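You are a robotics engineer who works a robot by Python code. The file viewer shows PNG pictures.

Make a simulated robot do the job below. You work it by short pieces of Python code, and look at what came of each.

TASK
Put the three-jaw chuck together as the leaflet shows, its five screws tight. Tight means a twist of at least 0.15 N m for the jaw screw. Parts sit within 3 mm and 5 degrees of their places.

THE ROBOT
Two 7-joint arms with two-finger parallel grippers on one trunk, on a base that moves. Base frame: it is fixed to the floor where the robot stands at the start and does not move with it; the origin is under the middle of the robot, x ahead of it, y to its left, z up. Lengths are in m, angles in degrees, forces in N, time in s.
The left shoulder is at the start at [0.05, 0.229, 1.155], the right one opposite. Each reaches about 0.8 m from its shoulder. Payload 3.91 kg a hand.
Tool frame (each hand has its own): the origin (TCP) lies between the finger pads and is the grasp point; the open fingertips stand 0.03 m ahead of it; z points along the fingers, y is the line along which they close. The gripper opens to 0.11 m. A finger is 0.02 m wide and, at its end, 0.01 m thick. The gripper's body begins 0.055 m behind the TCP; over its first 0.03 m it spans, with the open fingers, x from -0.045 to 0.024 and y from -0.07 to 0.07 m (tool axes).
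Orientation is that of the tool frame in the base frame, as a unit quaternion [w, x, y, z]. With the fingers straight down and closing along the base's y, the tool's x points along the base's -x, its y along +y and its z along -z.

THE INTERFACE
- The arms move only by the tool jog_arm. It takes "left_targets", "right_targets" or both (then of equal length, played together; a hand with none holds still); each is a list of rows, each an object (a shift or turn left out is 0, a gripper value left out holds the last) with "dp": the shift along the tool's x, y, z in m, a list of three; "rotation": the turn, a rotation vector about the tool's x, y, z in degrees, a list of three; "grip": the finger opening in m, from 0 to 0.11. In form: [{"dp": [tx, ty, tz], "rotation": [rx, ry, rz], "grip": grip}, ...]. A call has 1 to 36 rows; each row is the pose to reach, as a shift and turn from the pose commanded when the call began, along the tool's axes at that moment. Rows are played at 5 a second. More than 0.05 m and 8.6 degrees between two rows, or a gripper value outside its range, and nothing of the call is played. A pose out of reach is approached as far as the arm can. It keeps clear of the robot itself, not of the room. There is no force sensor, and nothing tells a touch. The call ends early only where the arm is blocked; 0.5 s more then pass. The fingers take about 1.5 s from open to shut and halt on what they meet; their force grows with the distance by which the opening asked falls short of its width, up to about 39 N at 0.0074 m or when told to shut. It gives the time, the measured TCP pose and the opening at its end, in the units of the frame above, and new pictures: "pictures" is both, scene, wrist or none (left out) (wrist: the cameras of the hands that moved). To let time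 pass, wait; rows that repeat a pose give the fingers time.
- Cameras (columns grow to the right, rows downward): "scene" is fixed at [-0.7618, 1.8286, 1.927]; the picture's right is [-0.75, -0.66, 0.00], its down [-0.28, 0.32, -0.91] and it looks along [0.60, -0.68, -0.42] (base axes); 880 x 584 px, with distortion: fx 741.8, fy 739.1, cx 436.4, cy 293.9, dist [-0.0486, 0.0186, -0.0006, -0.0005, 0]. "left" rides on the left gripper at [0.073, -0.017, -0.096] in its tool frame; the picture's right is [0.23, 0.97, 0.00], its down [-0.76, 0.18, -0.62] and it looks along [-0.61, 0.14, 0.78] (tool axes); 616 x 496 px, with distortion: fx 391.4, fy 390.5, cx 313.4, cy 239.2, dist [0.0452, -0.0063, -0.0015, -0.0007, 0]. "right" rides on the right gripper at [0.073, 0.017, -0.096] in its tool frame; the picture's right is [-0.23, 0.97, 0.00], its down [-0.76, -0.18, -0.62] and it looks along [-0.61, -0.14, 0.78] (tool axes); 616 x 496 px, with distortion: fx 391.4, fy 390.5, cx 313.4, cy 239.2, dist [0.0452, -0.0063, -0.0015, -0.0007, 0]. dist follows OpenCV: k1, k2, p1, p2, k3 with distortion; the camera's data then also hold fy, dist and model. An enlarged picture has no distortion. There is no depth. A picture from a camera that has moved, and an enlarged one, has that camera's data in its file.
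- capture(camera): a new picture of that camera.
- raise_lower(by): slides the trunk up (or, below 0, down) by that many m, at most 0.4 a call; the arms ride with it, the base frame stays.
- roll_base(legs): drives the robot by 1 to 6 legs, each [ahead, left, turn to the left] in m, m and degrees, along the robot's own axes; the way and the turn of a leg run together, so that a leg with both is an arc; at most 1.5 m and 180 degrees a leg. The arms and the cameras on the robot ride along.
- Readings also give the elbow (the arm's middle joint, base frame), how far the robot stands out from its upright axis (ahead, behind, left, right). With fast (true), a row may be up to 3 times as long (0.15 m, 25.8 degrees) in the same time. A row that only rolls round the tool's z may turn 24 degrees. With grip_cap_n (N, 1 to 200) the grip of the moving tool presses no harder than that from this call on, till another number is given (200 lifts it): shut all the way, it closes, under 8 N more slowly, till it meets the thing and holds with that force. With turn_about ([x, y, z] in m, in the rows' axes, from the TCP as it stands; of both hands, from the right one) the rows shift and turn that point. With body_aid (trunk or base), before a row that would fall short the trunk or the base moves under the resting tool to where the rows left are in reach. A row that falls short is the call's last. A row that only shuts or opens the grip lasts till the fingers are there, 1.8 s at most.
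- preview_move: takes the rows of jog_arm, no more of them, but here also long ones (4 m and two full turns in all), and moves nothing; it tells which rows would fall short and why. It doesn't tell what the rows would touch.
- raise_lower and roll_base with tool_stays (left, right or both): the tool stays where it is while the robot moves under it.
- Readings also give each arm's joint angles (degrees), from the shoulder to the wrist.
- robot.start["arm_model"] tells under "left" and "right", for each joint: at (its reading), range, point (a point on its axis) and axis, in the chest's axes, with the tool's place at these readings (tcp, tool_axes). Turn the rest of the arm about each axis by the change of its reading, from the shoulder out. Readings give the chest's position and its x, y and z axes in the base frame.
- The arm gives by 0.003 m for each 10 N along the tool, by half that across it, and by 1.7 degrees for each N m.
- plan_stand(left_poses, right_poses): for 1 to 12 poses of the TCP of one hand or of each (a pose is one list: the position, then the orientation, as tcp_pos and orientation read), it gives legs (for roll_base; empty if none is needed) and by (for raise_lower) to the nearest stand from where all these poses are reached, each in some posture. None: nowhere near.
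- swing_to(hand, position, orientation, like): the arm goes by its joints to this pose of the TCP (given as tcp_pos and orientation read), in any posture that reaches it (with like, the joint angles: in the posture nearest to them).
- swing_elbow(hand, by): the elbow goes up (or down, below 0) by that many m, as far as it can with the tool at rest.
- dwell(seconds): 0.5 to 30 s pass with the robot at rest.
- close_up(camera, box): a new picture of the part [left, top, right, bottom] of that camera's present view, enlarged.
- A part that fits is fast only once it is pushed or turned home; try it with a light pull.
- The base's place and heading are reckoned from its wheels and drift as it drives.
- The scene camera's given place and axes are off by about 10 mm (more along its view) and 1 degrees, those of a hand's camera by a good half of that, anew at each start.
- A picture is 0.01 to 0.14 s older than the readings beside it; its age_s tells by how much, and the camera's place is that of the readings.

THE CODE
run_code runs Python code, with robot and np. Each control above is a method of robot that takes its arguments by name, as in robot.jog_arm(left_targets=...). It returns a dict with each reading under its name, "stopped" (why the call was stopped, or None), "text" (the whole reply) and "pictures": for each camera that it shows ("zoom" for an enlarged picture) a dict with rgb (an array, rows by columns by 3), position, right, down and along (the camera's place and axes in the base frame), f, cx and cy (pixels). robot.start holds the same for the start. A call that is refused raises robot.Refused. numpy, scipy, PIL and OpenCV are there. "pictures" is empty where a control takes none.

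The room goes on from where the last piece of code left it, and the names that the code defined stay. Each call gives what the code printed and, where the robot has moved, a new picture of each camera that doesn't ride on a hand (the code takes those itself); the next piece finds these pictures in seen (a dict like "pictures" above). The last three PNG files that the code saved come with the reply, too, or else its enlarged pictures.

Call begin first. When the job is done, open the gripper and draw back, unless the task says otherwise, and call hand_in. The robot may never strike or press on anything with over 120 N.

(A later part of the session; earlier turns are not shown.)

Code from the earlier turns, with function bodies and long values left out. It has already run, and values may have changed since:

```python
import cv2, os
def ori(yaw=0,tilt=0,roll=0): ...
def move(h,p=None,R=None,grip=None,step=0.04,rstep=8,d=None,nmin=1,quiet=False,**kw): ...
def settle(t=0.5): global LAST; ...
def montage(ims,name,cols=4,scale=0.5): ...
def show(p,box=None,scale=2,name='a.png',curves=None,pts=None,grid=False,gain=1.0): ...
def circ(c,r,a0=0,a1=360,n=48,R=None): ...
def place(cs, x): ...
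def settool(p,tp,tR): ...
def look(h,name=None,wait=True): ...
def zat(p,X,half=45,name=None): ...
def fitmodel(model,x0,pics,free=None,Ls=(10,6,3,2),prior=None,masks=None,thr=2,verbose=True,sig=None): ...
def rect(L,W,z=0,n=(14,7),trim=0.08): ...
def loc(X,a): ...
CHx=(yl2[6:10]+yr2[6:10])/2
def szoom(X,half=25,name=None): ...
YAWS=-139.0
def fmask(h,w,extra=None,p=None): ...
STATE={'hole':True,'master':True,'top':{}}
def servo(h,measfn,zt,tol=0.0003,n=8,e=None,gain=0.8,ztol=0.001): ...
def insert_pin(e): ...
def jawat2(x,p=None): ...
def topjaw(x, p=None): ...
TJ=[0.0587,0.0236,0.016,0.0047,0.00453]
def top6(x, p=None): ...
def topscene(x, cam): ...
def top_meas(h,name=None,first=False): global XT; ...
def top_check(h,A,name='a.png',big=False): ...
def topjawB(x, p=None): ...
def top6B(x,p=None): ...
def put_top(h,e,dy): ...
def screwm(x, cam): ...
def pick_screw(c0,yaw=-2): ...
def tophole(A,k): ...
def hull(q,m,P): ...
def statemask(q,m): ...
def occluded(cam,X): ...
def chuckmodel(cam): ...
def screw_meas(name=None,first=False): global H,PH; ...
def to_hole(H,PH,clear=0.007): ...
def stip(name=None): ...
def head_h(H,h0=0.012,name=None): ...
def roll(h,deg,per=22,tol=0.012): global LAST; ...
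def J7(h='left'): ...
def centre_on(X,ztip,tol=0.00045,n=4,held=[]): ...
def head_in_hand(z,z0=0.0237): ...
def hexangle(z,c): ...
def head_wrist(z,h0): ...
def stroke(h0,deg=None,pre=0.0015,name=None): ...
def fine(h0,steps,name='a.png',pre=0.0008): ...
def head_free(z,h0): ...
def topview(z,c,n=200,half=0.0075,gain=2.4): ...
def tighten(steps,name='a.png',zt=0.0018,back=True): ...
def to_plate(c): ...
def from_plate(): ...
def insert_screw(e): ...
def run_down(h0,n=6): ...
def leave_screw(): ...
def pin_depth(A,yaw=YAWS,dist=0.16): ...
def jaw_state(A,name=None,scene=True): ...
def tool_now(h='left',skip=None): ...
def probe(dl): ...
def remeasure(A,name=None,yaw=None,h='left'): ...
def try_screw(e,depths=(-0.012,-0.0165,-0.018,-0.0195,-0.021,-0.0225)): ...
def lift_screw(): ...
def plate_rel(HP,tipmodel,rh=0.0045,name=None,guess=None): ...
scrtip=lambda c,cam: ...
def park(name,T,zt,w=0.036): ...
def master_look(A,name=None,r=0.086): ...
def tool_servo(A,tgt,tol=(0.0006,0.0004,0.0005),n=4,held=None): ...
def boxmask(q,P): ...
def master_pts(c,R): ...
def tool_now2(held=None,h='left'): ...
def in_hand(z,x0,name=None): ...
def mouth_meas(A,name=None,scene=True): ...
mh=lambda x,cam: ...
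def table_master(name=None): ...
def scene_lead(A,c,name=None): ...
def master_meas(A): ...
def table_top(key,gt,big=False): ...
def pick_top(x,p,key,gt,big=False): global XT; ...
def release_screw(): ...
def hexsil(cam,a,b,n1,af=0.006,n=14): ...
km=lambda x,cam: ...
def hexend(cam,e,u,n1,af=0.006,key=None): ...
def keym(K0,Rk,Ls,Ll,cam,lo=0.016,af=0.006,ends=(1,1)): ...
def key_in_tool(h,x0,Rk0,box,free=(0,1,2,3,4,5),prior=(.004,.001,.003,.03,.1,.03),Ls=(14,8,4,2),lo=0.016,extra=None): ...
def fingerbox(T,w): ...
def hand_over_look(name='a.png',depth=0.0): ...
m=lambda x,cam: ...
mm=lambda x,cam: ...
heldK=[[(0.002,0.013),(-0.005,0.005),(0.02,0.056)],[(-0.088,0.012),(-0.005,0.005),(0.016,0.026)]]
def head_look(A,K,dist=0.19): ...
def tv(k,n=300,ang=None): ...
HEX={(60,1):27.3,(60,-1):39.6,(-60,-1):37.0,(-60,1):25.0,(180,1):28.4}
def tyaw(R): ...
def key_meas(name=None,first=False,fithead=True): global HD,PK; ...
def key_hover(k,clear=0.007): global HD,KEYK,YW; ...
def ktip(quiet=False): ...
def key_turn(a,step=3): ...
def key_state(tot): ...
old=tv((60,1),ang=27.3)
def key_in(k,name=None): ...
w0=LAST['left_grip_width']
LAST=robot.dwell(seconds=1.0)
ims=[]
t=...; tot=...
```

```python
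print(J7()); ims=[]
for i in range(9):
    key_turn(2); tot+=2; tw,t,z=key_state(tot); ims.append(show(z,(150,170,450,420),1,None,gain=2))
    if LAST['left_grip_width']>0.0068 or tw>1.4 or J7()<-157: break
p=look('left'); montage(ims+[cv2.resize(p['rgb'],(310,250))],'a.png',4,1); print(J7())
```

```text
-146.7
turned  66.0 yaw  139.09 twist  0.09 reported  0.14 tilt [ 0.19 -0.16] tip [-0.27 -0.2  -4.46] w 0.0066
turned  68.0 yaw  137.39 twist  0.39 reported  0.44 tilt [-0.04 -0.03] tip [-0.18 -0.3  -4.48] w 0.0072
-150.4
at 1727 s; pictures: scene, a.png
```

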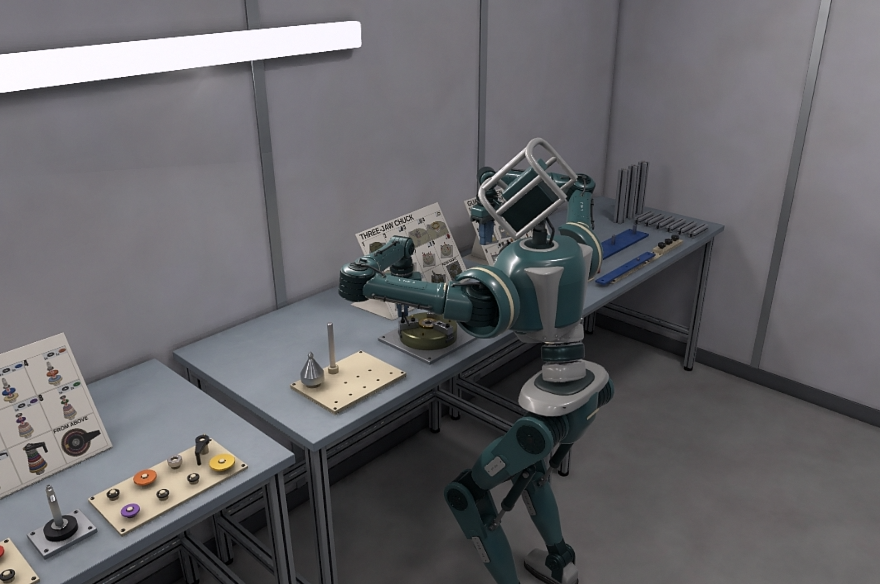

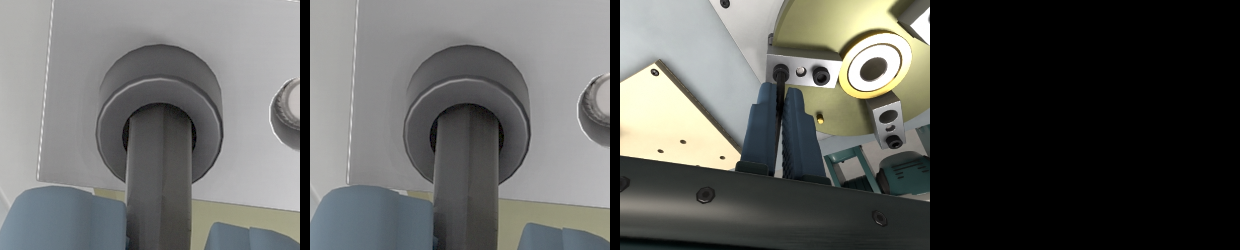

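```python
def key_out():
    global tot
    for i in range(8):
        key_turn(-2); tot-=2; settle(); w=LAST['left_grip_width']
        if w<=0.00535: break
    key_turn(-4,2); tot-=4; tw,t,z=key_state(tot)
    move('left',d=[0,0,0.012],step=0.002,quiet=True,tol=0.012); t,p,z=ktip(); assert t[2]>0.004
    move('left',d=[0,0,0.014],step=0.007,quiet=True)
def key_tighten():
    global tot
    tot=0; key_state(0); key_turn(6); tot=6; log=[]
    while True:
        w=LAST['left_grip_width']; st=6 if w<0.00565 else 3 if w<0.0059 else 2
        if J7()-st<-158: print('joint limit near'); break
        key_turn(st,2); tot+=st; t,p,z=ktip(True); w=LAST['left_grip_width']; log.append((tot,round(w*1000,1)))
        if t[2]>-0.003 or np.hypot(*t[:2])>0.0025: print('tip moved',t*1000); break
        if w>=0.0069: break
    print(log); key_state(tot); return w>=0.0069
key_out()
move('left',[0.60,0.36,1.01],ori(YAWS),quiet=True)
a=head_look(60,1,0.175); b=head_look(60,-1,0.175)
montage([tv((60,1),ang=27.3),tv((60,-1),ang=39.6)],'a.png',2,1.3)
```

```text
turned  56.0 yaw  148.00 twist -1.00 reported -1.16 tilt [-0.06  0.29] tip [-0.22  0.05 -4.39] w 0.0055
tip [-0.16 -0.11  7.58] err [0.34 1.81 0.55] [-0.05  0.35 -0.18]
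60 1 [-0.49  0.51  0.  ]
60 -1 [-0.35  0.33  0.  ]
at 1740 s; pictures: scene, a.png
```

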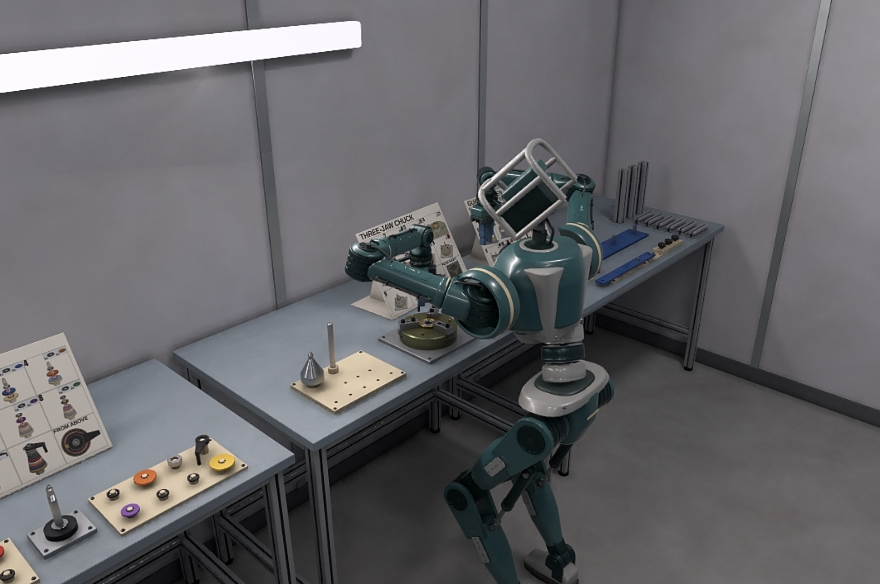

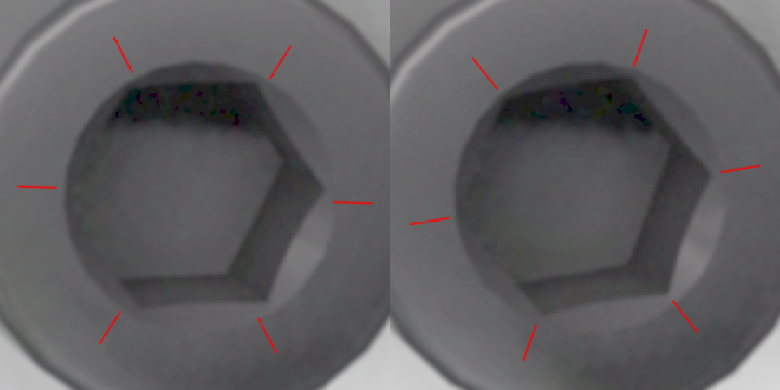

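```python
def key_out():
    global tot
    ws=[]
    for i in range(10):
        st=2 if LAST['left_grip_width']>0.0058 else 1
        key_turn(-st); tot-=st; settle(); w=LAST['left_grip_width']; ws.append(w)
        if w<=0.00535: break
    key_turn(-1); tot-=1; print(ws); tw,t,z=key_state(tot)
    move('left',d=[0,0,0.012],step=0.002,quiet=True,tol=0.012); t,p,z=ktip(); assert t[2]>0.004
    move('left',d=[0,0,0.014],step=0.007,quiet=True)
t=key_in((60,-1),'b.png'); assert t[2]<-0.0038
ok=key_tighten(); key_out(); print(ok)
```

```text
fit: n 75 median px 0.37 inl 0.83
PK [ 8.35 -0.04 53.2 ]
fit: n 141 median px 0.22 inl 1.0
rel [0.09 0.28 6.22] by wrist [0.17 0.33 6.73] head [-0.11 -0.13  0.  ] yaw -140.38 rot [0.12 0.23 0.02]
rel [0.12 0.32 2.07] by wrist [0.07 0.29 2.06] head [-0.01  0.    0.  ] yaw -140.38 rot [0.16 0.2  0.02]
-0.001 tip [ 0.27  0.26 -0.78] err [0.53 0.39 0.23] [0.13 0.19 0.02]
-0.0025 tip [ 0.13  0.2  -2.86] err [ 0.53  0.53 -0.34] [ 0.05  0.21 -0.01]
-0.004 tip [ 0.09  0.18 -4.37] err [ 0.55  0.51 -0.37] [0.15 0.19 0.04]
-0.0055 tip [ 0.05  0.14 -5.14] err [0.52 0.56 0.37] [0.15 0.16 0.03]
turned   0.0 yaw -140.38 twist  0.02 reported -0.08 tilt [0.15 0.16] tip [ 0.05  0.13 -5.13] w 0.0054
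[(12, 5.5), (18, 5.5), (24, 5.6), (30, 5.6), (36, 5.6), (42, 5.6), (48, 5.7), (51, 5.7), (54, 5.7), (57, 5.5), (63, 5.5), (69, 5.5), (75, 6.0), (77, 6.6), (79, 7.4)]
turned  79.0 yaw  141.98 twist  1.38 reported  1.33 tilt [0.07 0.  ] tip [-0.05  0.15 -4.39] w 0.0074
[0.0065, 0.0061, 0.0056, 0.0053]
turned  71.0 yaw  149.10 twist  0.50 reported  0.33 tilt [ 0.39 -0.39] tip [ 0.38  1.05 -4.52] w 0.0054
tip [ 0.4   1.11 -4.33] err [  0.88   1.19 -10.77] [0.45 0.22 0.58]
Traceback (most recent call last):
  File "code224", line 13, in <module>
    ok=key_tighten(); key_out(); print(ok)
                      ~~~~~~~^^
  File "code224", line 10, in key_out
    move('left',d=[0,0,0.012],step=0.002,quiet=True,tol=0.012); t,p,z=ktip(); assert t[2]>0.004
                                                                                     ^^^^^^^^^^
AssertionError
at 1775 s; pictures: scene, b.png
```

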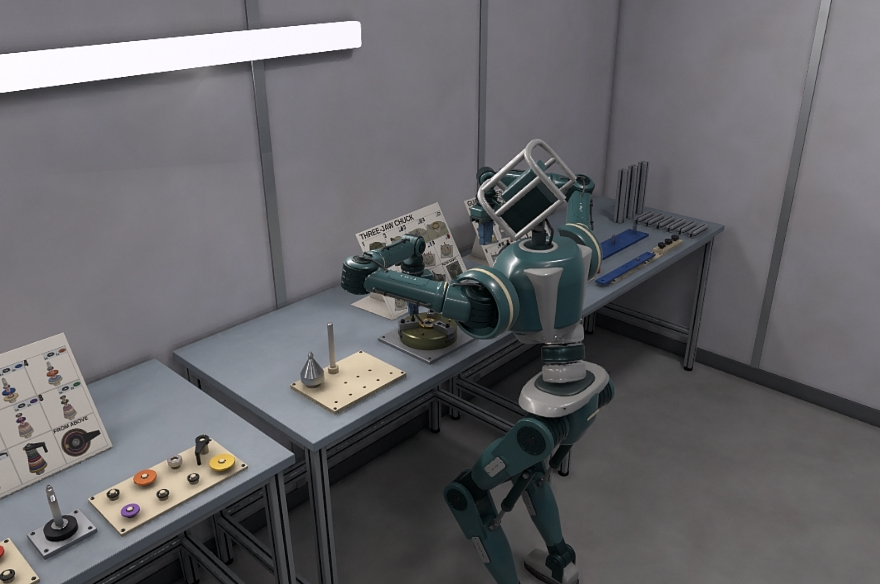

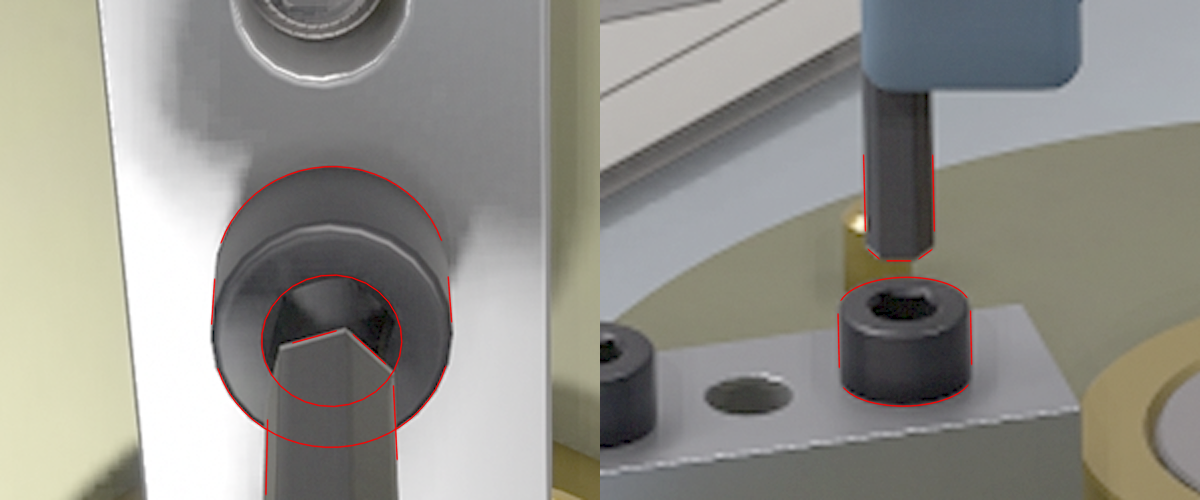

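```python
move('left',d=[0,0,-0.0095],step=0.003,quiet=True,tol=0.014); t,p,z=ktip(); ims=[show(z,(150,170,450,420),1,None,gain=2)]
for i in range(5):
    key_turn(-1.5); tot-=1.5; tw,t,z=key_state(tot); ims.append(show(z,(150,170,450,420),1,None,gain=2))
    if t[2]>-0.0036: break
montage(ims,'a.png',3,1)
```

```text
tip [ 0.49  1.12 -4.34] err [ 0.72  1.19 -1.32] [ 0.45 -0.06  0.58]
turned  69.5 yaw  150.36 twist  0.26 reported  0.24 tilt [ 0.25 -0.01] tip [ 0.2   1.01 -4.46] w 0.0055
turned  68.0 yaw  151.63 twist  0.03 reported  0.02 tilt [0.31 0.12] tip [-0.24  0.92 -4.49] w 0.0055
turned  66.5 yaw  153.00 twist -0.10 reported -0.06 tilt [ 0.27 -0.09] tip [-0.38  0.82 -4.55] w 0.0055
turned  65.0 yaw  154.47 twist -0.13 reported -0.14 tilt [ 0.12 -0.12] tip [-0.43  0.8  -4.39] w 0.0055
turned  63.5 yaw  155.77 twist -0.33 reported -0.34 tilt [0.3  0.02] tip [-0.42  0.86 -4.24] w 0.0055
at 1781 s; pictures: scene, a.png
```

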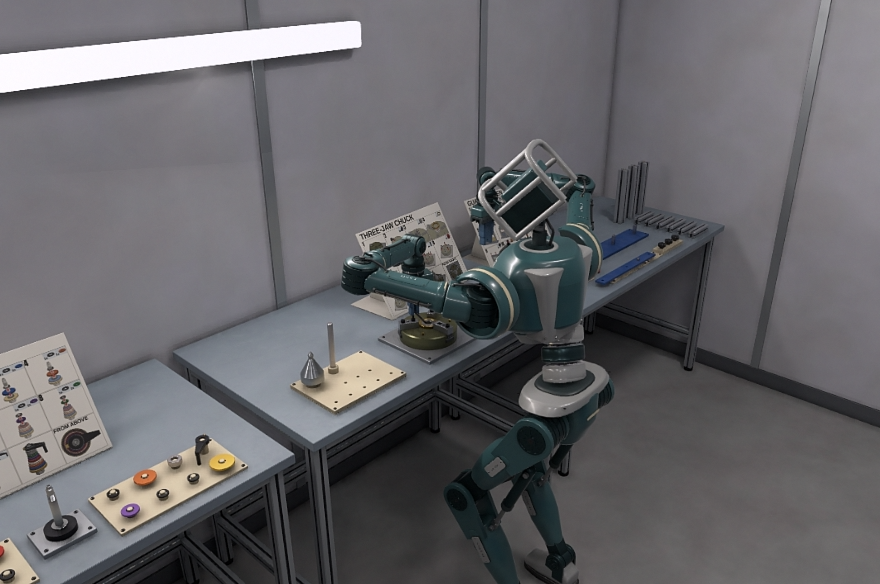

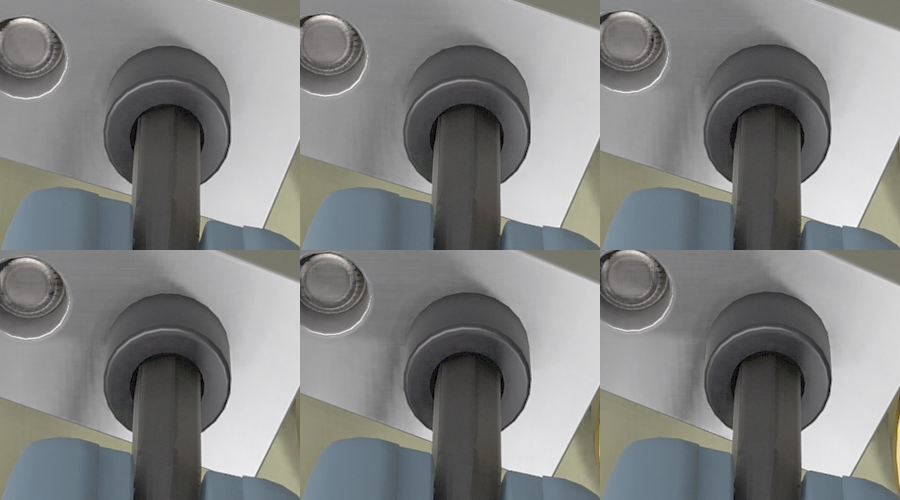

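```python
big=[cv2.resize(im[30:200,80:250],None,fx=3.5,fy=3.5,interpolation=cv2.INTER_CUBIC) for im in (ims[0],ims[2],ims[5])]
big=[np.clip((b.astype(float)-40)*1.8,0,255).astype(np.uint8) for b in big]
montage(big,'a.png',3,1)
s=szoom(HD+[0,0,0.012],9); show(s,None,1,'b.png',gain=1.8)
```

```text
at 1781 s; pictures: a.png, b.png
```

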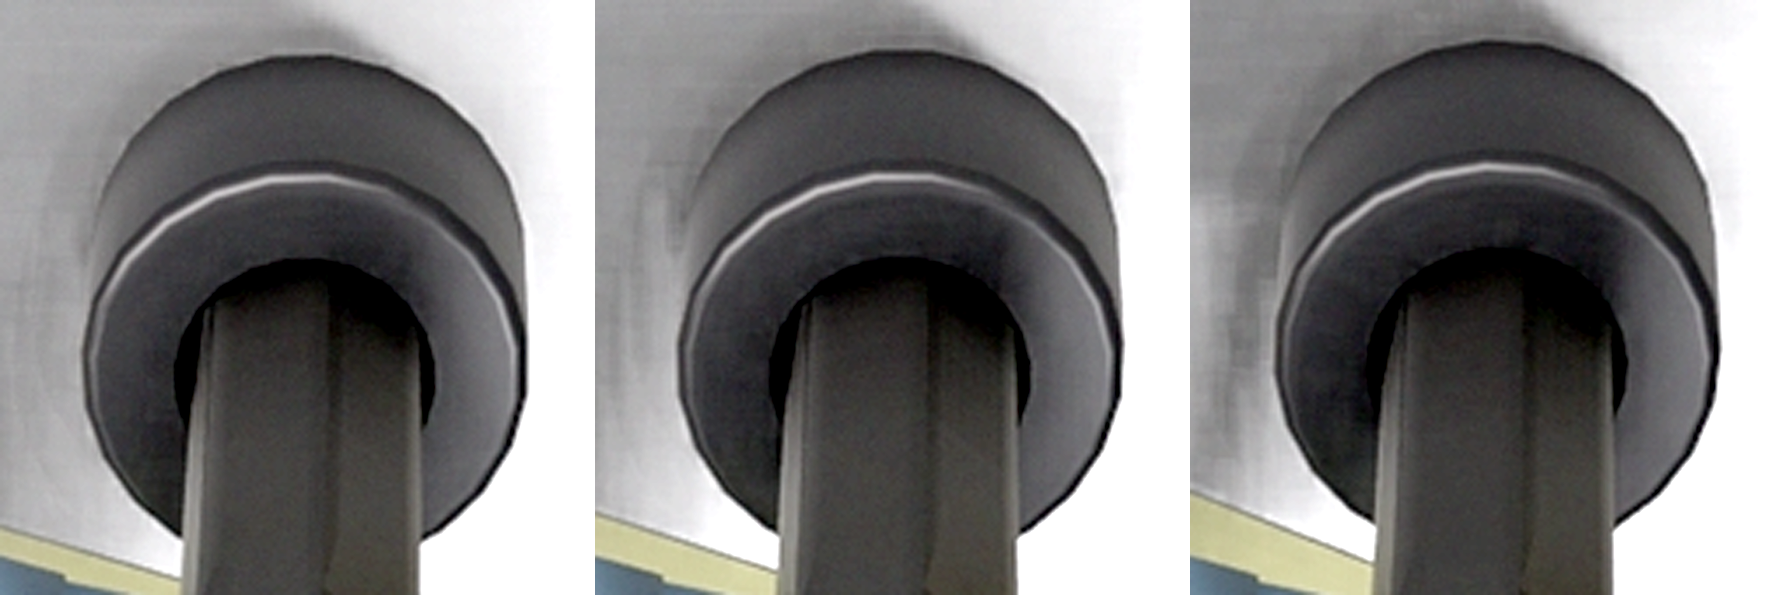

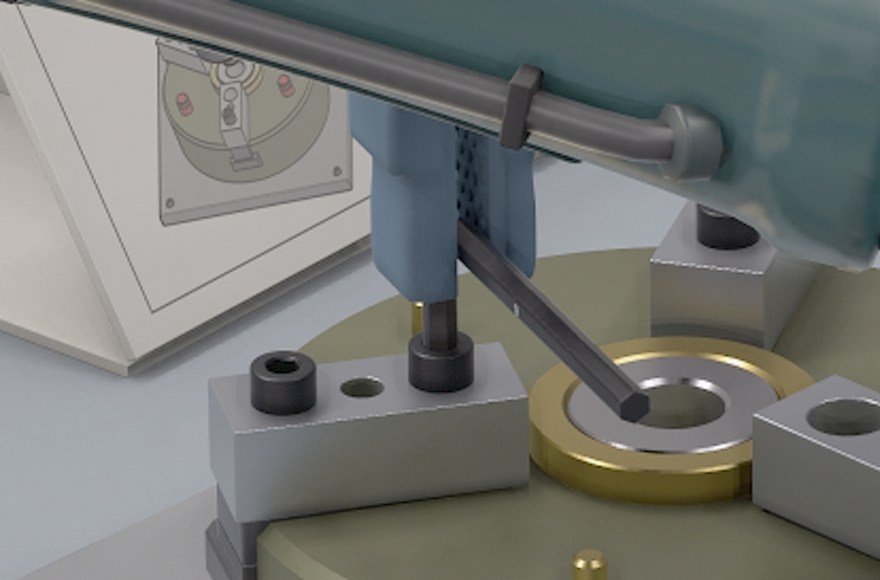

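```python
for i in range(3):
    move('left',d=[0,0,0.002],quiet=True,tol=0.014); t,p,z=ktip(); print(LAST['left_grip_width'])
    if t[2]>-0.002: break
```

```text
tip [-0.48  0.89 -1.99] err [-0.29  1.36 -1.  ] [ 0.16 -0.16 -0.32]
0.0054
at 1782 s; pictures: scene, 4048_zoom.png
```

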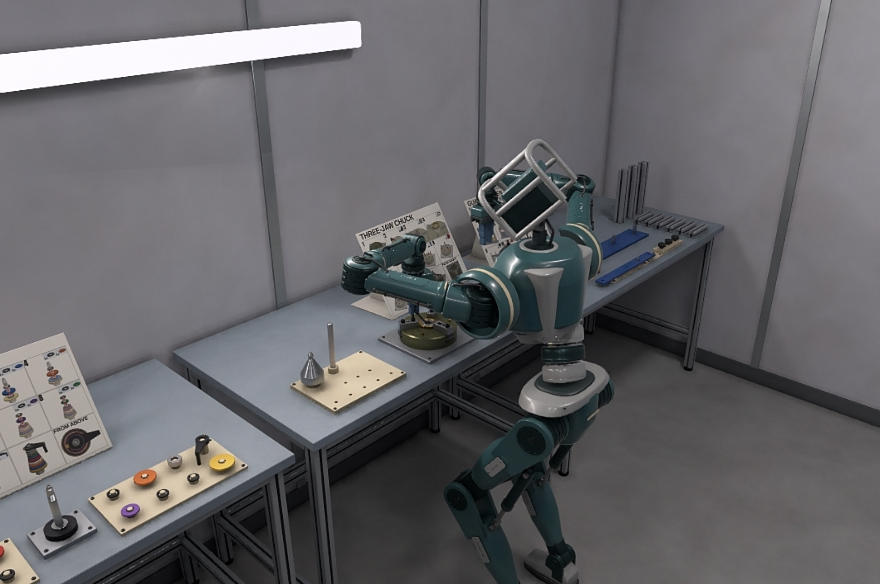

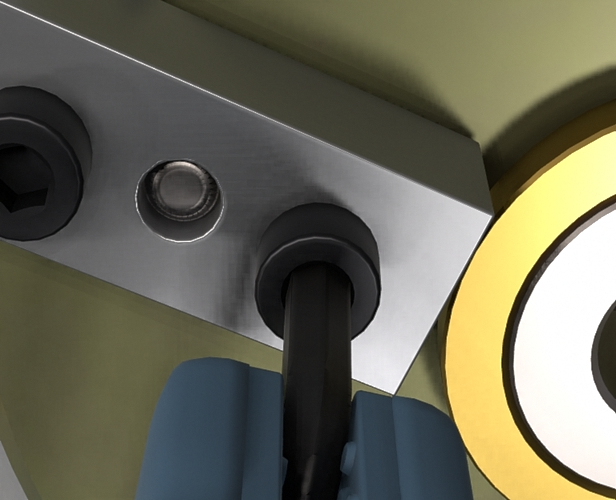

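```python
move('left',d=[0,0,0.009],step=0.002,quiet=True,tol=0.012); t,p,z=ktip(); assert t[2]>0.004
move('left',d=[0,0,0.014],step=0.007,quiet=True)
move('left',[0.59,0.35,1.01],ori(YAWS),quiet=True)
b=head_look(60,-1,0.175); a=head_look(60,1,0.175)
montage([tv((60,1),ang=33),tv((60,-1),ang=39.6)],'a.png',2,1.3)
```

```text
tip [-1.5   1.58  8.22] err [-1.05  1.74  0.26] [ 0.43  0.15 -0.01]
60 -1 [-0.05  0.64  0.  ]
60 1 [-0.16  0.64  0.  ]
at 1789 s; pictures: scene, a.png
```

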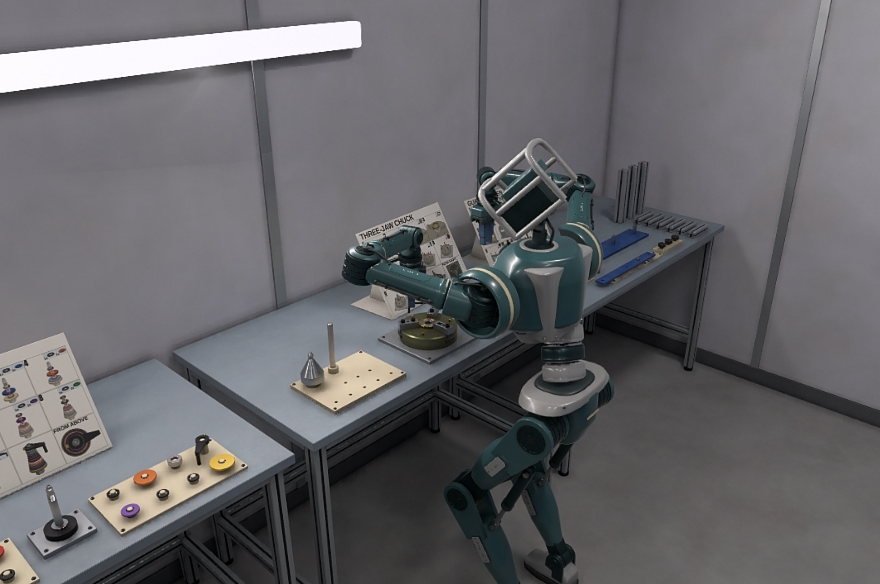

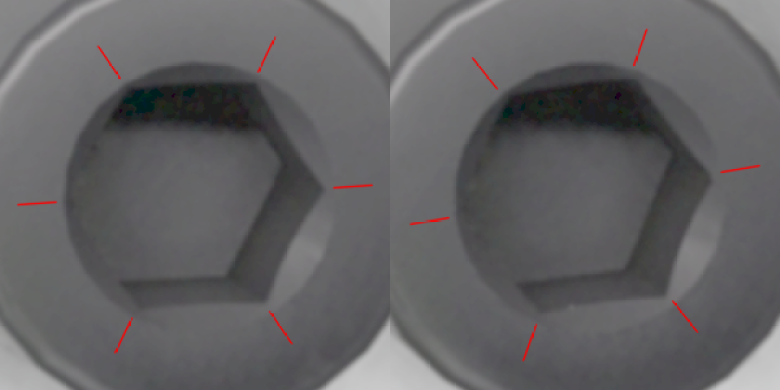

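```python
def key_tighten(wstop=0.0064):
    global tot
    tot=0; key_state(0); key_turn(6); tot=6; log=[]
    while True:
        w=LAST['left_grip_width']; st=5 if (w<0.00565 and tot<50) else 2.5 if w<0.0059 else 1.2
        if J7()-st<-160: print('joint limit near'); break
        key_turn(st,2); tot+=st; t,p,z=ktip(True); w=LAST['left_grip_width']; log.append((round(tot,1),round(w*1000,1)))
        if t[2]>-0.003 or np.hypot(*t[:2])>0.003: print('tip moved',t*1000); break
        if w>=wstop: break
    print(log); key_state(tot); return w>=wstop
def key_out():
    global tot
    key_turn(-4,2); tot-=4; tw,t,z=key_state(tot)
    move('left',d=[0,0,0.004],step=0.002,quiet=True,tol=0.012)
    for i in range(9):
        tw,t,z=key_state(tot)
        if t[2]>-0.0033: break
        key_turn(-1.5); tot-=1.5
    assert t[2]>-0.0033
    move('left',d=[0,0,0.003],step=0.0015,quiet=True,tol=0.012); t,p,z=ktip(); assert t[2]>-0.0015
    move('left',d=[0,0,0.02],step=0.004,quiet=True)
b=head_look(-60,-1,0.175)
t=key_in((-60,-1),'b.png'); assert t[2]<-0.0038
ok=key_tighten(); key_out(); print(ok)
```

```text
-60 -1 [-0.83 -0.    0.  ]
fit: n 76 median px 0.52 inl 0.83
PK [ 8.69  0.08 52.92]
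fit: n 136 median px 0.27 inl 0.99
rel [-1.69  1.12  7.72] by wrist [-2.03  1.01  7.45] head [ 0.02 -0.02  0.  ] yaw -142.64 rot [0.11 0.38 0.36]
rel [ 1.   -0.42  0.36] by wrist [ 0.99 -0.28  0.58] head [-0.01 -0.    0.  ] yaw -142.63 rot [0.17 0.39 0.37]
rel [0.43 0.49 2.42] by wrist [0.41 0.58 2.6 ] head [ 0.01 -0.01  0.  ] yaw -142.61 rot [0.14 0.42 0.39]
-0.001 tip [ 0.49 -0.93 -0.24] err [-0.52 -0.16  0.4 ] [0.22 0.19 0.06]
-0.0025 tip [ 0.51 -0.94 -0.23] err [-0.31 -0.65  1.9 ] [0.23 0.12 0.07]
Traceback (most recent call last):
  File "code229", line 24, in <module>
    t=key_in((-60,-1),'b.png'); assert t[2]<-0.0038
                                       ^^^^^^^^^^^^
AssertionError
at 1797 s; pictures: scene, b.png
```

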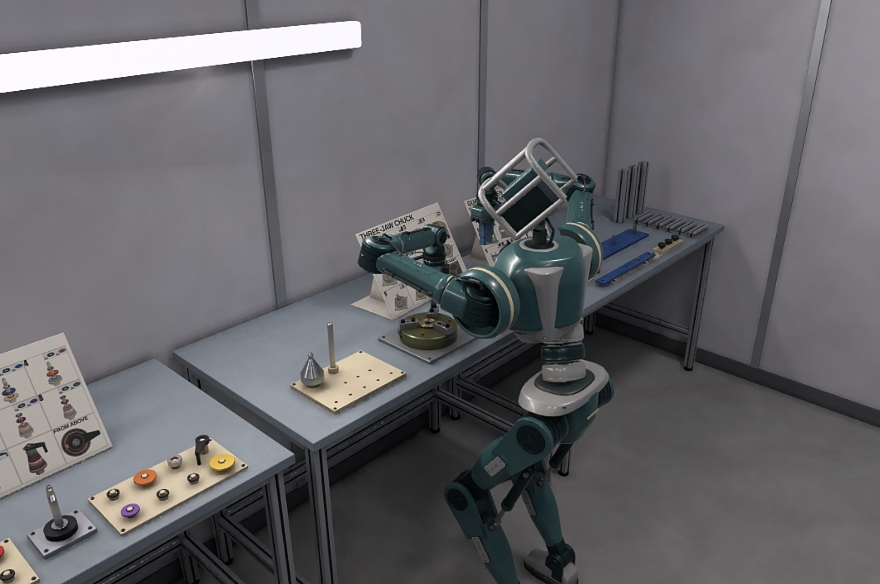

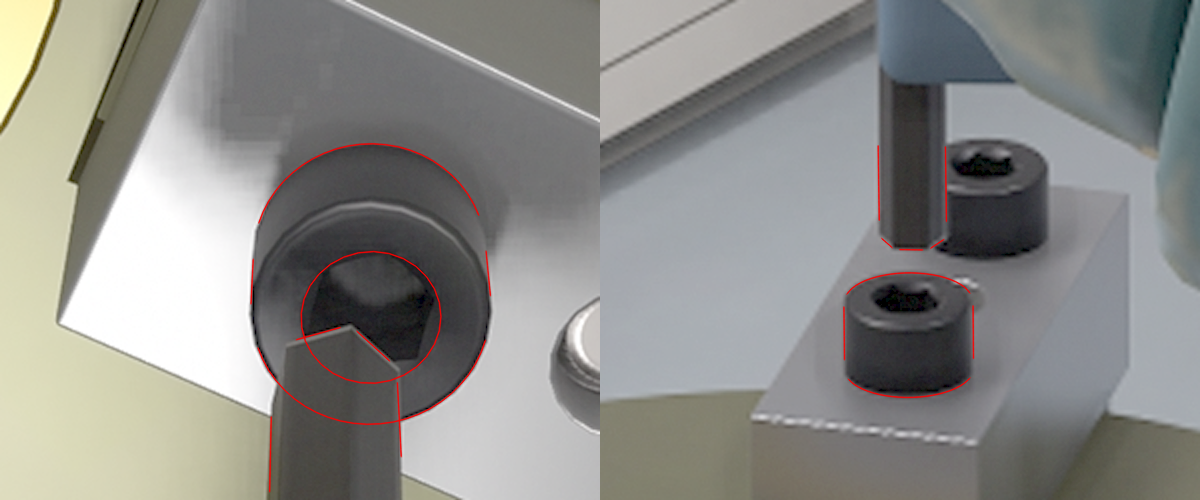

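```python
def key_seek(t,zc):
    "zc: commanded tip height; slide on the rim with a light load until the key drops"
    for i in range(8):
        if t[2]<-0.0012: break
        want=-0.0012 if np.hypot(*t[:2])<0.0005 else 0.0002
        if np.hypot(*t[:2])<0.0005 and zc<=-0.0012: want=zc-0.0006
        move('left',d=[-t[0]*.6,-t[1]*.6,want-zc],quiet=True,tol=0.012); zc=want; print(round(zc*1000,1),end=' '); t,p,z=ktip()
        if zc<-0.003: break
    if t[2]<-0.0012:
        for d_ in (-0.004,-0.0055):
            move('left',d=[-t[0]*.4,-t[1]*.4,d_-zc],step=0.001,quiet=True,tol=0.012); zc=d_; print(d_,end=' '); t,p,z=ktip()
    return t
t=key_seek(t,-0.0025); assert t[2]<-0.0038
ok=key_tighten(); key_out(); print(ok)
```

```text
0.2 tip [-0.71  0.48  0.62] err [-1.06  0.26  0.07] [0.17 0.31 0.09]
0.2 tip [-0.59  0.5   0.67] err [-1.37  0.57  0.13] [0.17 0.3  0.09]
0.2 tip [0.81 0.43 0.51] err [-0.34  0.81 -0.03] [0.15 0.29 0.1 ]
0.2 tip [ 0.04 -0.25  0.5 ] err [-0.6   0.4  -0.05] [0.15 0.31 0.1 ]
-1.2 tip [-0.01 -0.11 -1.67] err [-0.64  0.36 -0.82] [0.18 0.3  0.08]
-0.004 tip [ 0.03 -0.11 -3.8 ] err [-0.61  0.32 -0.15] [0.18 0.3  0.09]
-0.0055 tip [ 0.12 -0.07 -5.02] err [-0.53  0.28  0.12] [0.21 0.28 0.09]
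turned   0.0 yaw -142.91 twist  0.09 reported -0.02 tilt [0.22 0.27] tip [ 0.12 -0.07 -5.01] w 0.0054
[(11, 5.4), (16, 5.4), (21, 5.4), (26, 5.4), (31, 5.5), (36, 5.5), (41, 5.5), (46, 5.8), (48.5, 5.8), (51.0, 5.8), (53.5, 5.8), (56.0, 5.5), (58.5, 5.5), (61.0, 5.5), (63.5, 5.6), (66.0, 5.6), (68.5, 6.0), (69.7, 6.3), (70.9, 6.6)]
turned  70.9 yaw  146.56 twist  0.46 reported  0.55 tilt [ 0.23 -0.05] tip [-0.62 -0.03 -5.19] w 0.0066
turned  66.9 yaw  149.97 twist -0.13 reported -0.23 tilt [ 0.39 -0.05] tip [-0.24  0.43 -5.15] w 0.0057
turned  66.9 yaw  150.05 twist -0.05 reported -0.12 tilt [0.56 0.01] tip [-0.19  0.43 -5.09] w 0.0057
turned  65.4 yaw  151.24 twist -0.36 reported -0.42 tilt [0.2 0.3] tip [-0.01  0.22 -4.88] w 0.0055
turned  63.9 yaw  152.50 twist -0.60 reported -0.64 tilt [-0.    0.17] tip [ 0.19 -0.08 -4.51] w 0.0053
turned  62.4 yaw  153.58 twist -1.02 reported -1.09 tilt [-0.1   0.27] tip [-0.21  0.88 -4.47] w 0.0053
turned  60.9 yaw  155.36 twist -0.74 reported -0.81 tilt [0.17 0.12] tip [-0.51  0.94 -2.18] w 0.0053
tip [-0.36  1.08  1.53] err [-1.21  1.41 -0.31] [0.21 0.07 0.28]
True
at 1838 s; pictures: scene, 4227_zoom.png, 4231_zoom.png, 4235_zoom.png
```

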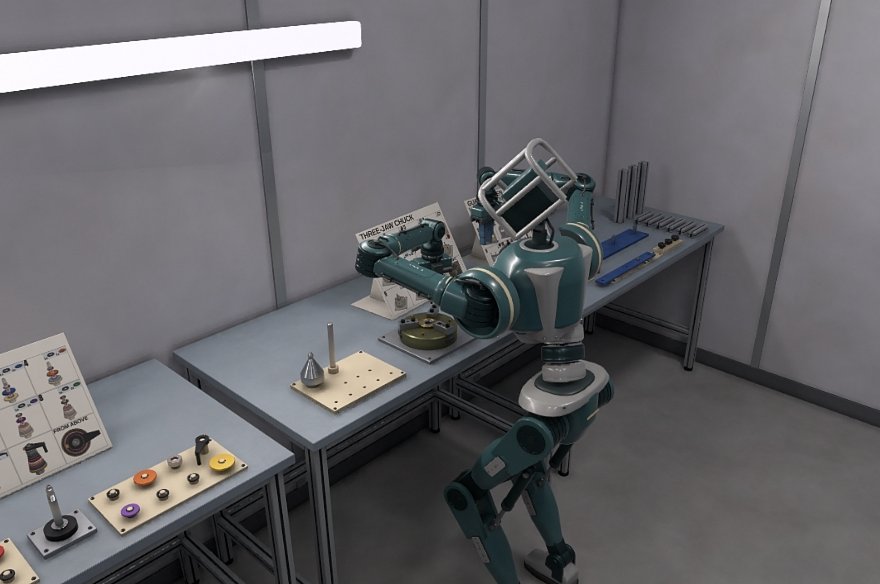

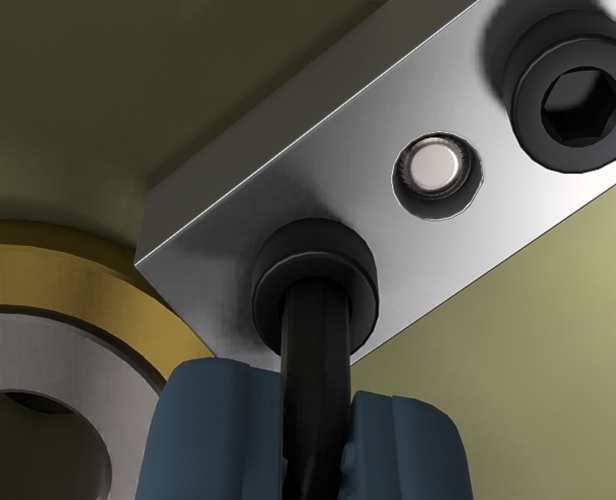

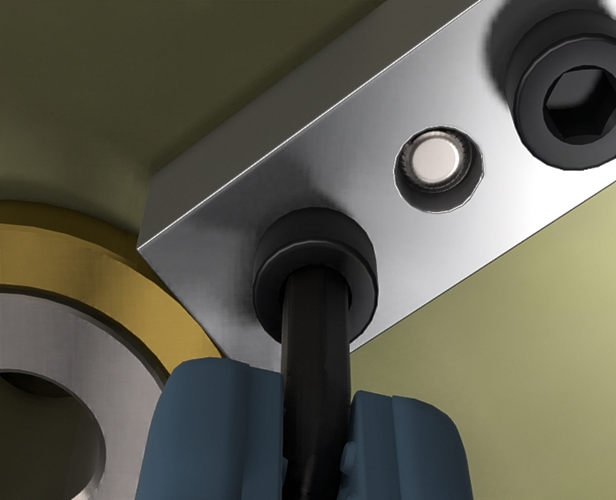

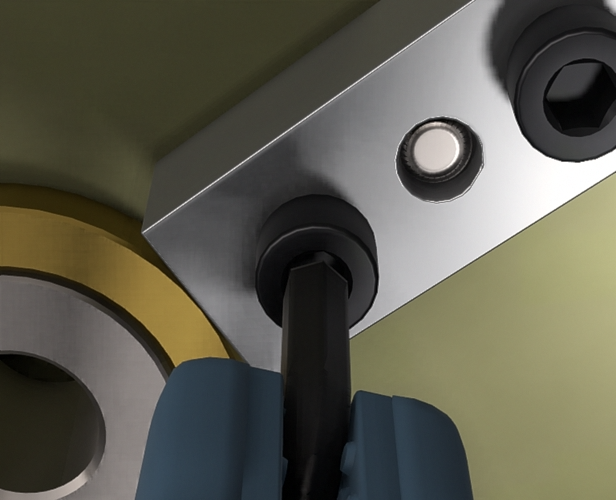

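```python
def key_in(k,name=None):
    key_hover(k); e=key_meas(name,True)
    move('left',d=[-e[0],-e[1],0.0025-e[2]],step=0.003,quiet=True); e=key_meas()
    move('left',d=[-e[0]*.6,-e[1]*.6,0.0005-e[2]],quiet=True); t,p,z=ktip()
    return key_seek(t,0.0005)
move('left',[0.59,0.27,1.01],ori(YAWS),quiet=True)
def jaw_update(A):
    c=STATE['top'][A][:3]; p=look('left'); z=zat(p,c,75); w=LAST['left_grip_width']
    p,z0=tool_now('left',skip=A); settool(z,*p['T'])
    tm=lambda x,cam: topscene(x,cam) if cam.get('hand')=='scene' else place([circ([0,0,0],TJ[4],n=24)]+[c_+[-0.001,0,0] for c_ in rect(TJ[0],TJ[1])],x)
    x=fitmodel(tm,STATE['top'][A],[z,szoom(c,12)],Ls=(12,8,4,2),masks=[fmask('left',w,heldK,z),None],verbose=False); STATE['top'][A]=x
    print('jaw',A,np.round(loc(x[:3],A)*1000,2),'yaw',round(x[3]-A-CHx[3],2))
a=head_look(-60,-1,0.175); jaw_update(-60); b=head_look(-60,1,0.175)
montage([tv((-60,-1),ang=41),tv((-60,1),ang=25)],'a.png',2,1.3)
```

```text
-60 -1 [ 0.67 -0.59  0.  ]
jaw -60 [65.32  0.24 20.86] yaw -2.51
-60 1 [-0.07  0.17  0.  ]
at 1844 s; pictures: scene, a.png
```

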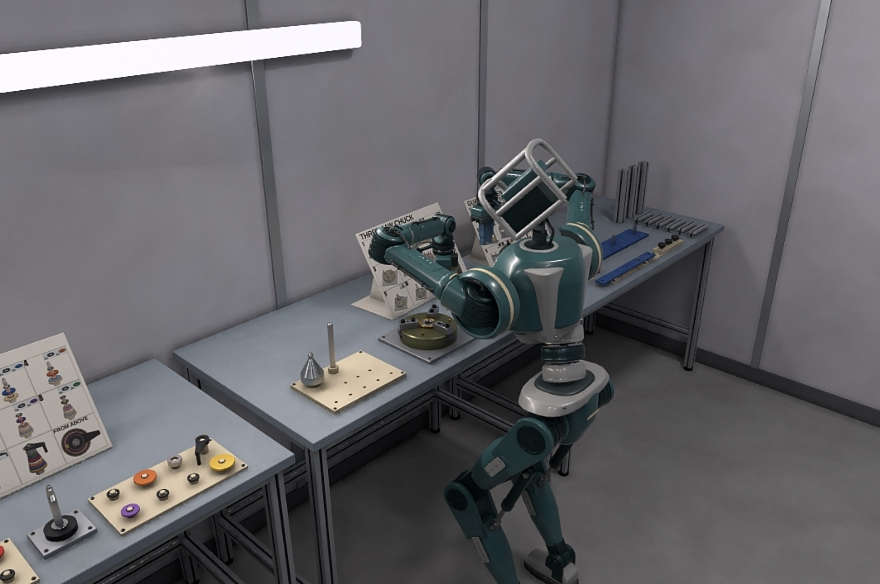

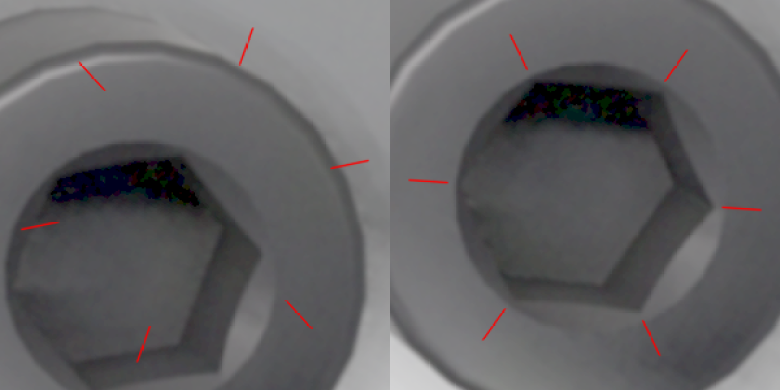

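```python
t=key_in((-60,1),'b.png'); assert t[2]<-0.0038
ok=key_tighten(); key_out(); print(ok)
move('left',[0.58,0.27,1.01],ori(YAWS),quiet=True)
a=head_look(-60,1,0.175); jaw_update(-60); a=head_look(-60,1,0.175); b=head_look(180,1,0.175)
montage([tv((-60,1),ang=35),tv((180,1),ang=28.4)],'a.png',2,1.3)
```

```text
fit: n 76 median px 0.24 inl 0.96
PK [ 8.38 -0.08 52.84]
fit: n 134 median px 0.25 inl 0.98
rel [-0.89  0.36  6.67] by wrist [-0.55  0.35  6.59] head [ 0.08 -0.07  0.  ] yaw -154.69 rot [0.24 0.32 0.3 ]
rel [0.08 1.19 2.01] by wrist [0.04 1.11 1.76] head [ 0.   -0.02  0.  ] yaw -154.73 rot [0.27 0.37 0.27]
tip [-0.73  0.42  0.68] err [-0.87  1.12 -0.7 ] [0.28 0.28 0.29]
0.2 tip [-0.13 -0.41 -0.52] err [-0.68  0.52 -1.6 ] [0.3  0.32 0.27]
-1.2 tip [ 0.27  0.14 -0.84] err [-0.34  0.82 -0.52] [0.31 0.34 0.27]
-1.8 tip [ 0.13  0.2  -2.06] err [-0.29  0.95 -1.14] [0.32 0.36 0.28]
-0.004 tip [ 0.13  0.17 -3.6 ] err [-0.3   0.99 -0.49] [0.32 0.3  0.29]
-0.0055 tip [ 0.05  0.19 -4.79] err [-0.32  1.12 -0.17] [0.28 0.32 0.27]
turned   0.0 yaw -154.74 twist  0.26 reported  0.18 tilt [0.29 0.31] tip [ 0.06  0.15 -4.73] w 0.0052
[(11, 5.5), (16, 5.5), (21, 5.5), (26, 5.6), (31, 5.6), (36, 5.6), (41, 5.8), (43.5, 5.8), (46.0, 5.8), (48.5, 5.8), (51.0, 5.8), (53.5, 5.6), (56.0, 5.6), (58.5, 5.7), (61.0, 5.8), (63.5, 5.9), (64.7, 5.9), (65.9, 6.7)]
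turned  65.9 yaw  139.40 twist  0.30 reported  0.19 tilt [-0.02 -0.06] tip [-0.88 -0.03 -4.86] w 0.0067
turned  61.9 yaw  142.95 twist -0.15 reported -0.19 tilt [-0.02  0.06] tip [-0.43  0.26 -4.81] w 0.0055
turned  61.9 yaw  143.06 twist -0.04 reported -0.08 tilt [0.07 0.09] tip [-0.51  0.63 -4.55] w 0.0054
turned  60.4 yaw  144.10 twist -0.50 reported -0.60 tilt [0.21 0.1 ] tip [-0.36  0.79 -4.55] w 0.0054
turned  58.9 yaw  145.36 twist -0.74 reported -0.76 tilt [0.33 0.23] tip [-0.23  0.84 -4.54] w 0.0052
turned  57.4 yaw  146.71 twist -0.89 reported -0.95 tilt [0.07 0.11] tip [-0.03  0.82 -2.13] w 0.0052
tip [0.49 0.51 2.19] err [-0.12  1.71 -0.2 ] [ 0.12  0.02 -0.58]
True
-60 1 [-0.09  0.37  0.  ]
jaw -60 [65.13  0.57 20.99] yaw -2.59
-60 1 [-0.11  0.31  0.  ]
180 1 [-0.35  0.3   0.  ]
at 1892 s; pictures: scene, b.png, a.png
```

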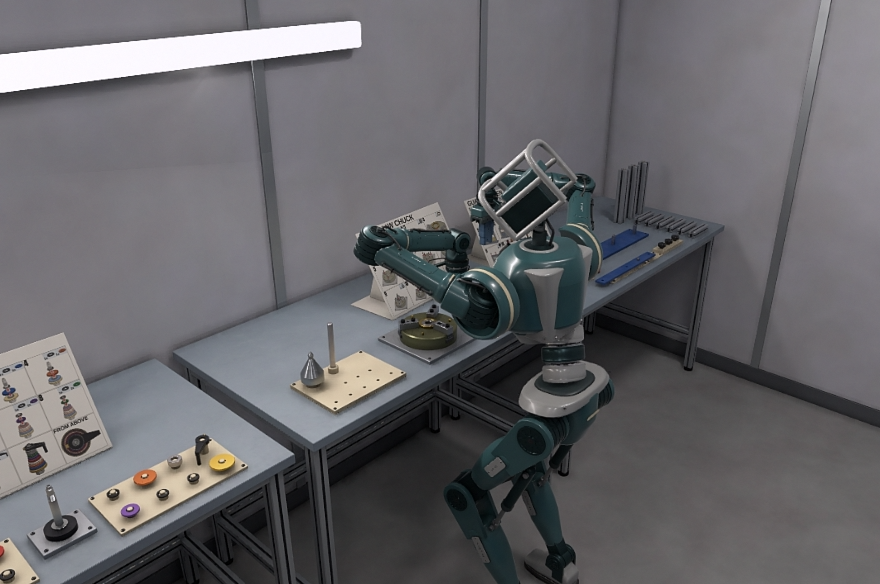

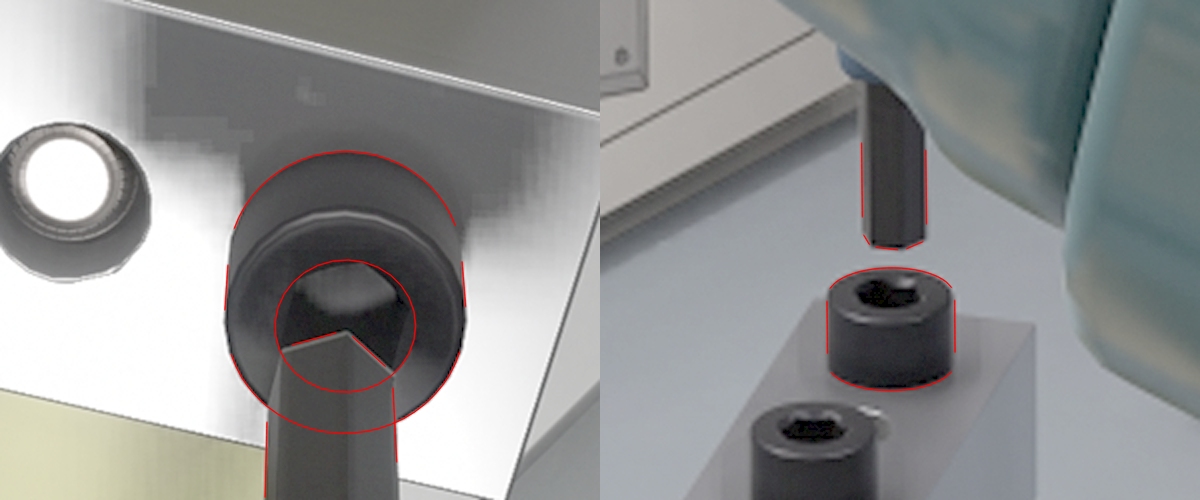

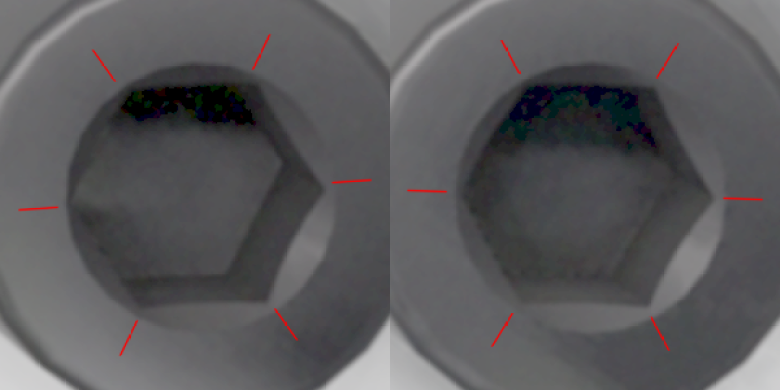

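```python
t=key_in((180,1),'b.png'); assert t[2]<-0.0038
ok=key_tighten(); key_out(); print(ok)
move('left',[0.50,0.32,1.01],ori(YAWS),quiet=True)
a=head_look(180,1,0.175); jaw_update(180); a=head_look(180,1,0.175)
montage([tv((180,1),ang=35),show(szoom(np.array(CHx[:3])+[0,0,0.01],22),(140,40,756,540),0.78,None,gain=1.5)],'a.png',2,1.3)
```

```text
fit: n 76 median px 0.29 inl 0.96
PK [ 8.59  0.04 52.72]
fit: n 137 median px 0.33 inl 0.96
rel [-1.6   1.28  7.19] by wrist [-1.84  1.29  7.07] head [-0.13  0.06  0.  ] yaw -151.5 rot [0.25 0.32 0.1 ]
rel [-0.51  0.11  2.1 ] by wrist [-0.38  0.15  2.51] head [-0.01  0.02  0.  ] yaw -151.5 rot [0.28 0.27 0.1 ]
tip [ 0.27 -0.61  1.35] err [-1.75  0.52  0.52] [0.29 0.27 0.08]
0.2 tip [-0.35  0.19  1.3 ] err [-2.19  0.99  0.78] [0.24 0.29 0.11]
-1.2 tip [-0.03  0.55 -0.47] err [-2.08  1.46  0.41] [0.25 0.29 0.09]
0.2 tip [ 0.67 -0.23  0.55] err [-1.43  1.01  0.03] [0.26 0.25 0.07]
0.2 tip [ 0.69 -0.18  0.53] err [-0.98  0.93  0.02] [0.25 0.29 0.06]
0.2 tip [0.05 0.59 0.41] err [-1.2   1.65 -0.1 ] [0.17 0.29 0.15]
0.2 tip [0.01 0.54 0.38] err [-1.2   1.95 -0.13] [0.18 0.3  0.13]
0.2 tip [-0.01  0.53  0.38] err [-1.22  2.26 -0.13] [0.18 0.3  0.13]
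0.2 tip [-0.72 -0.15  0.33] err [-1.9   1.89 -0.18] [0.19 0.34 0.11]
Traceback (most recent call last):
  File "code233", line 2, in <module>
    t=key_in((180,1),'b.png'); assert t[2]<-0.0038
                                      ^^^^^^^^^^^^
AssertionError
at 1903 s; pictures: scene, b.png
```

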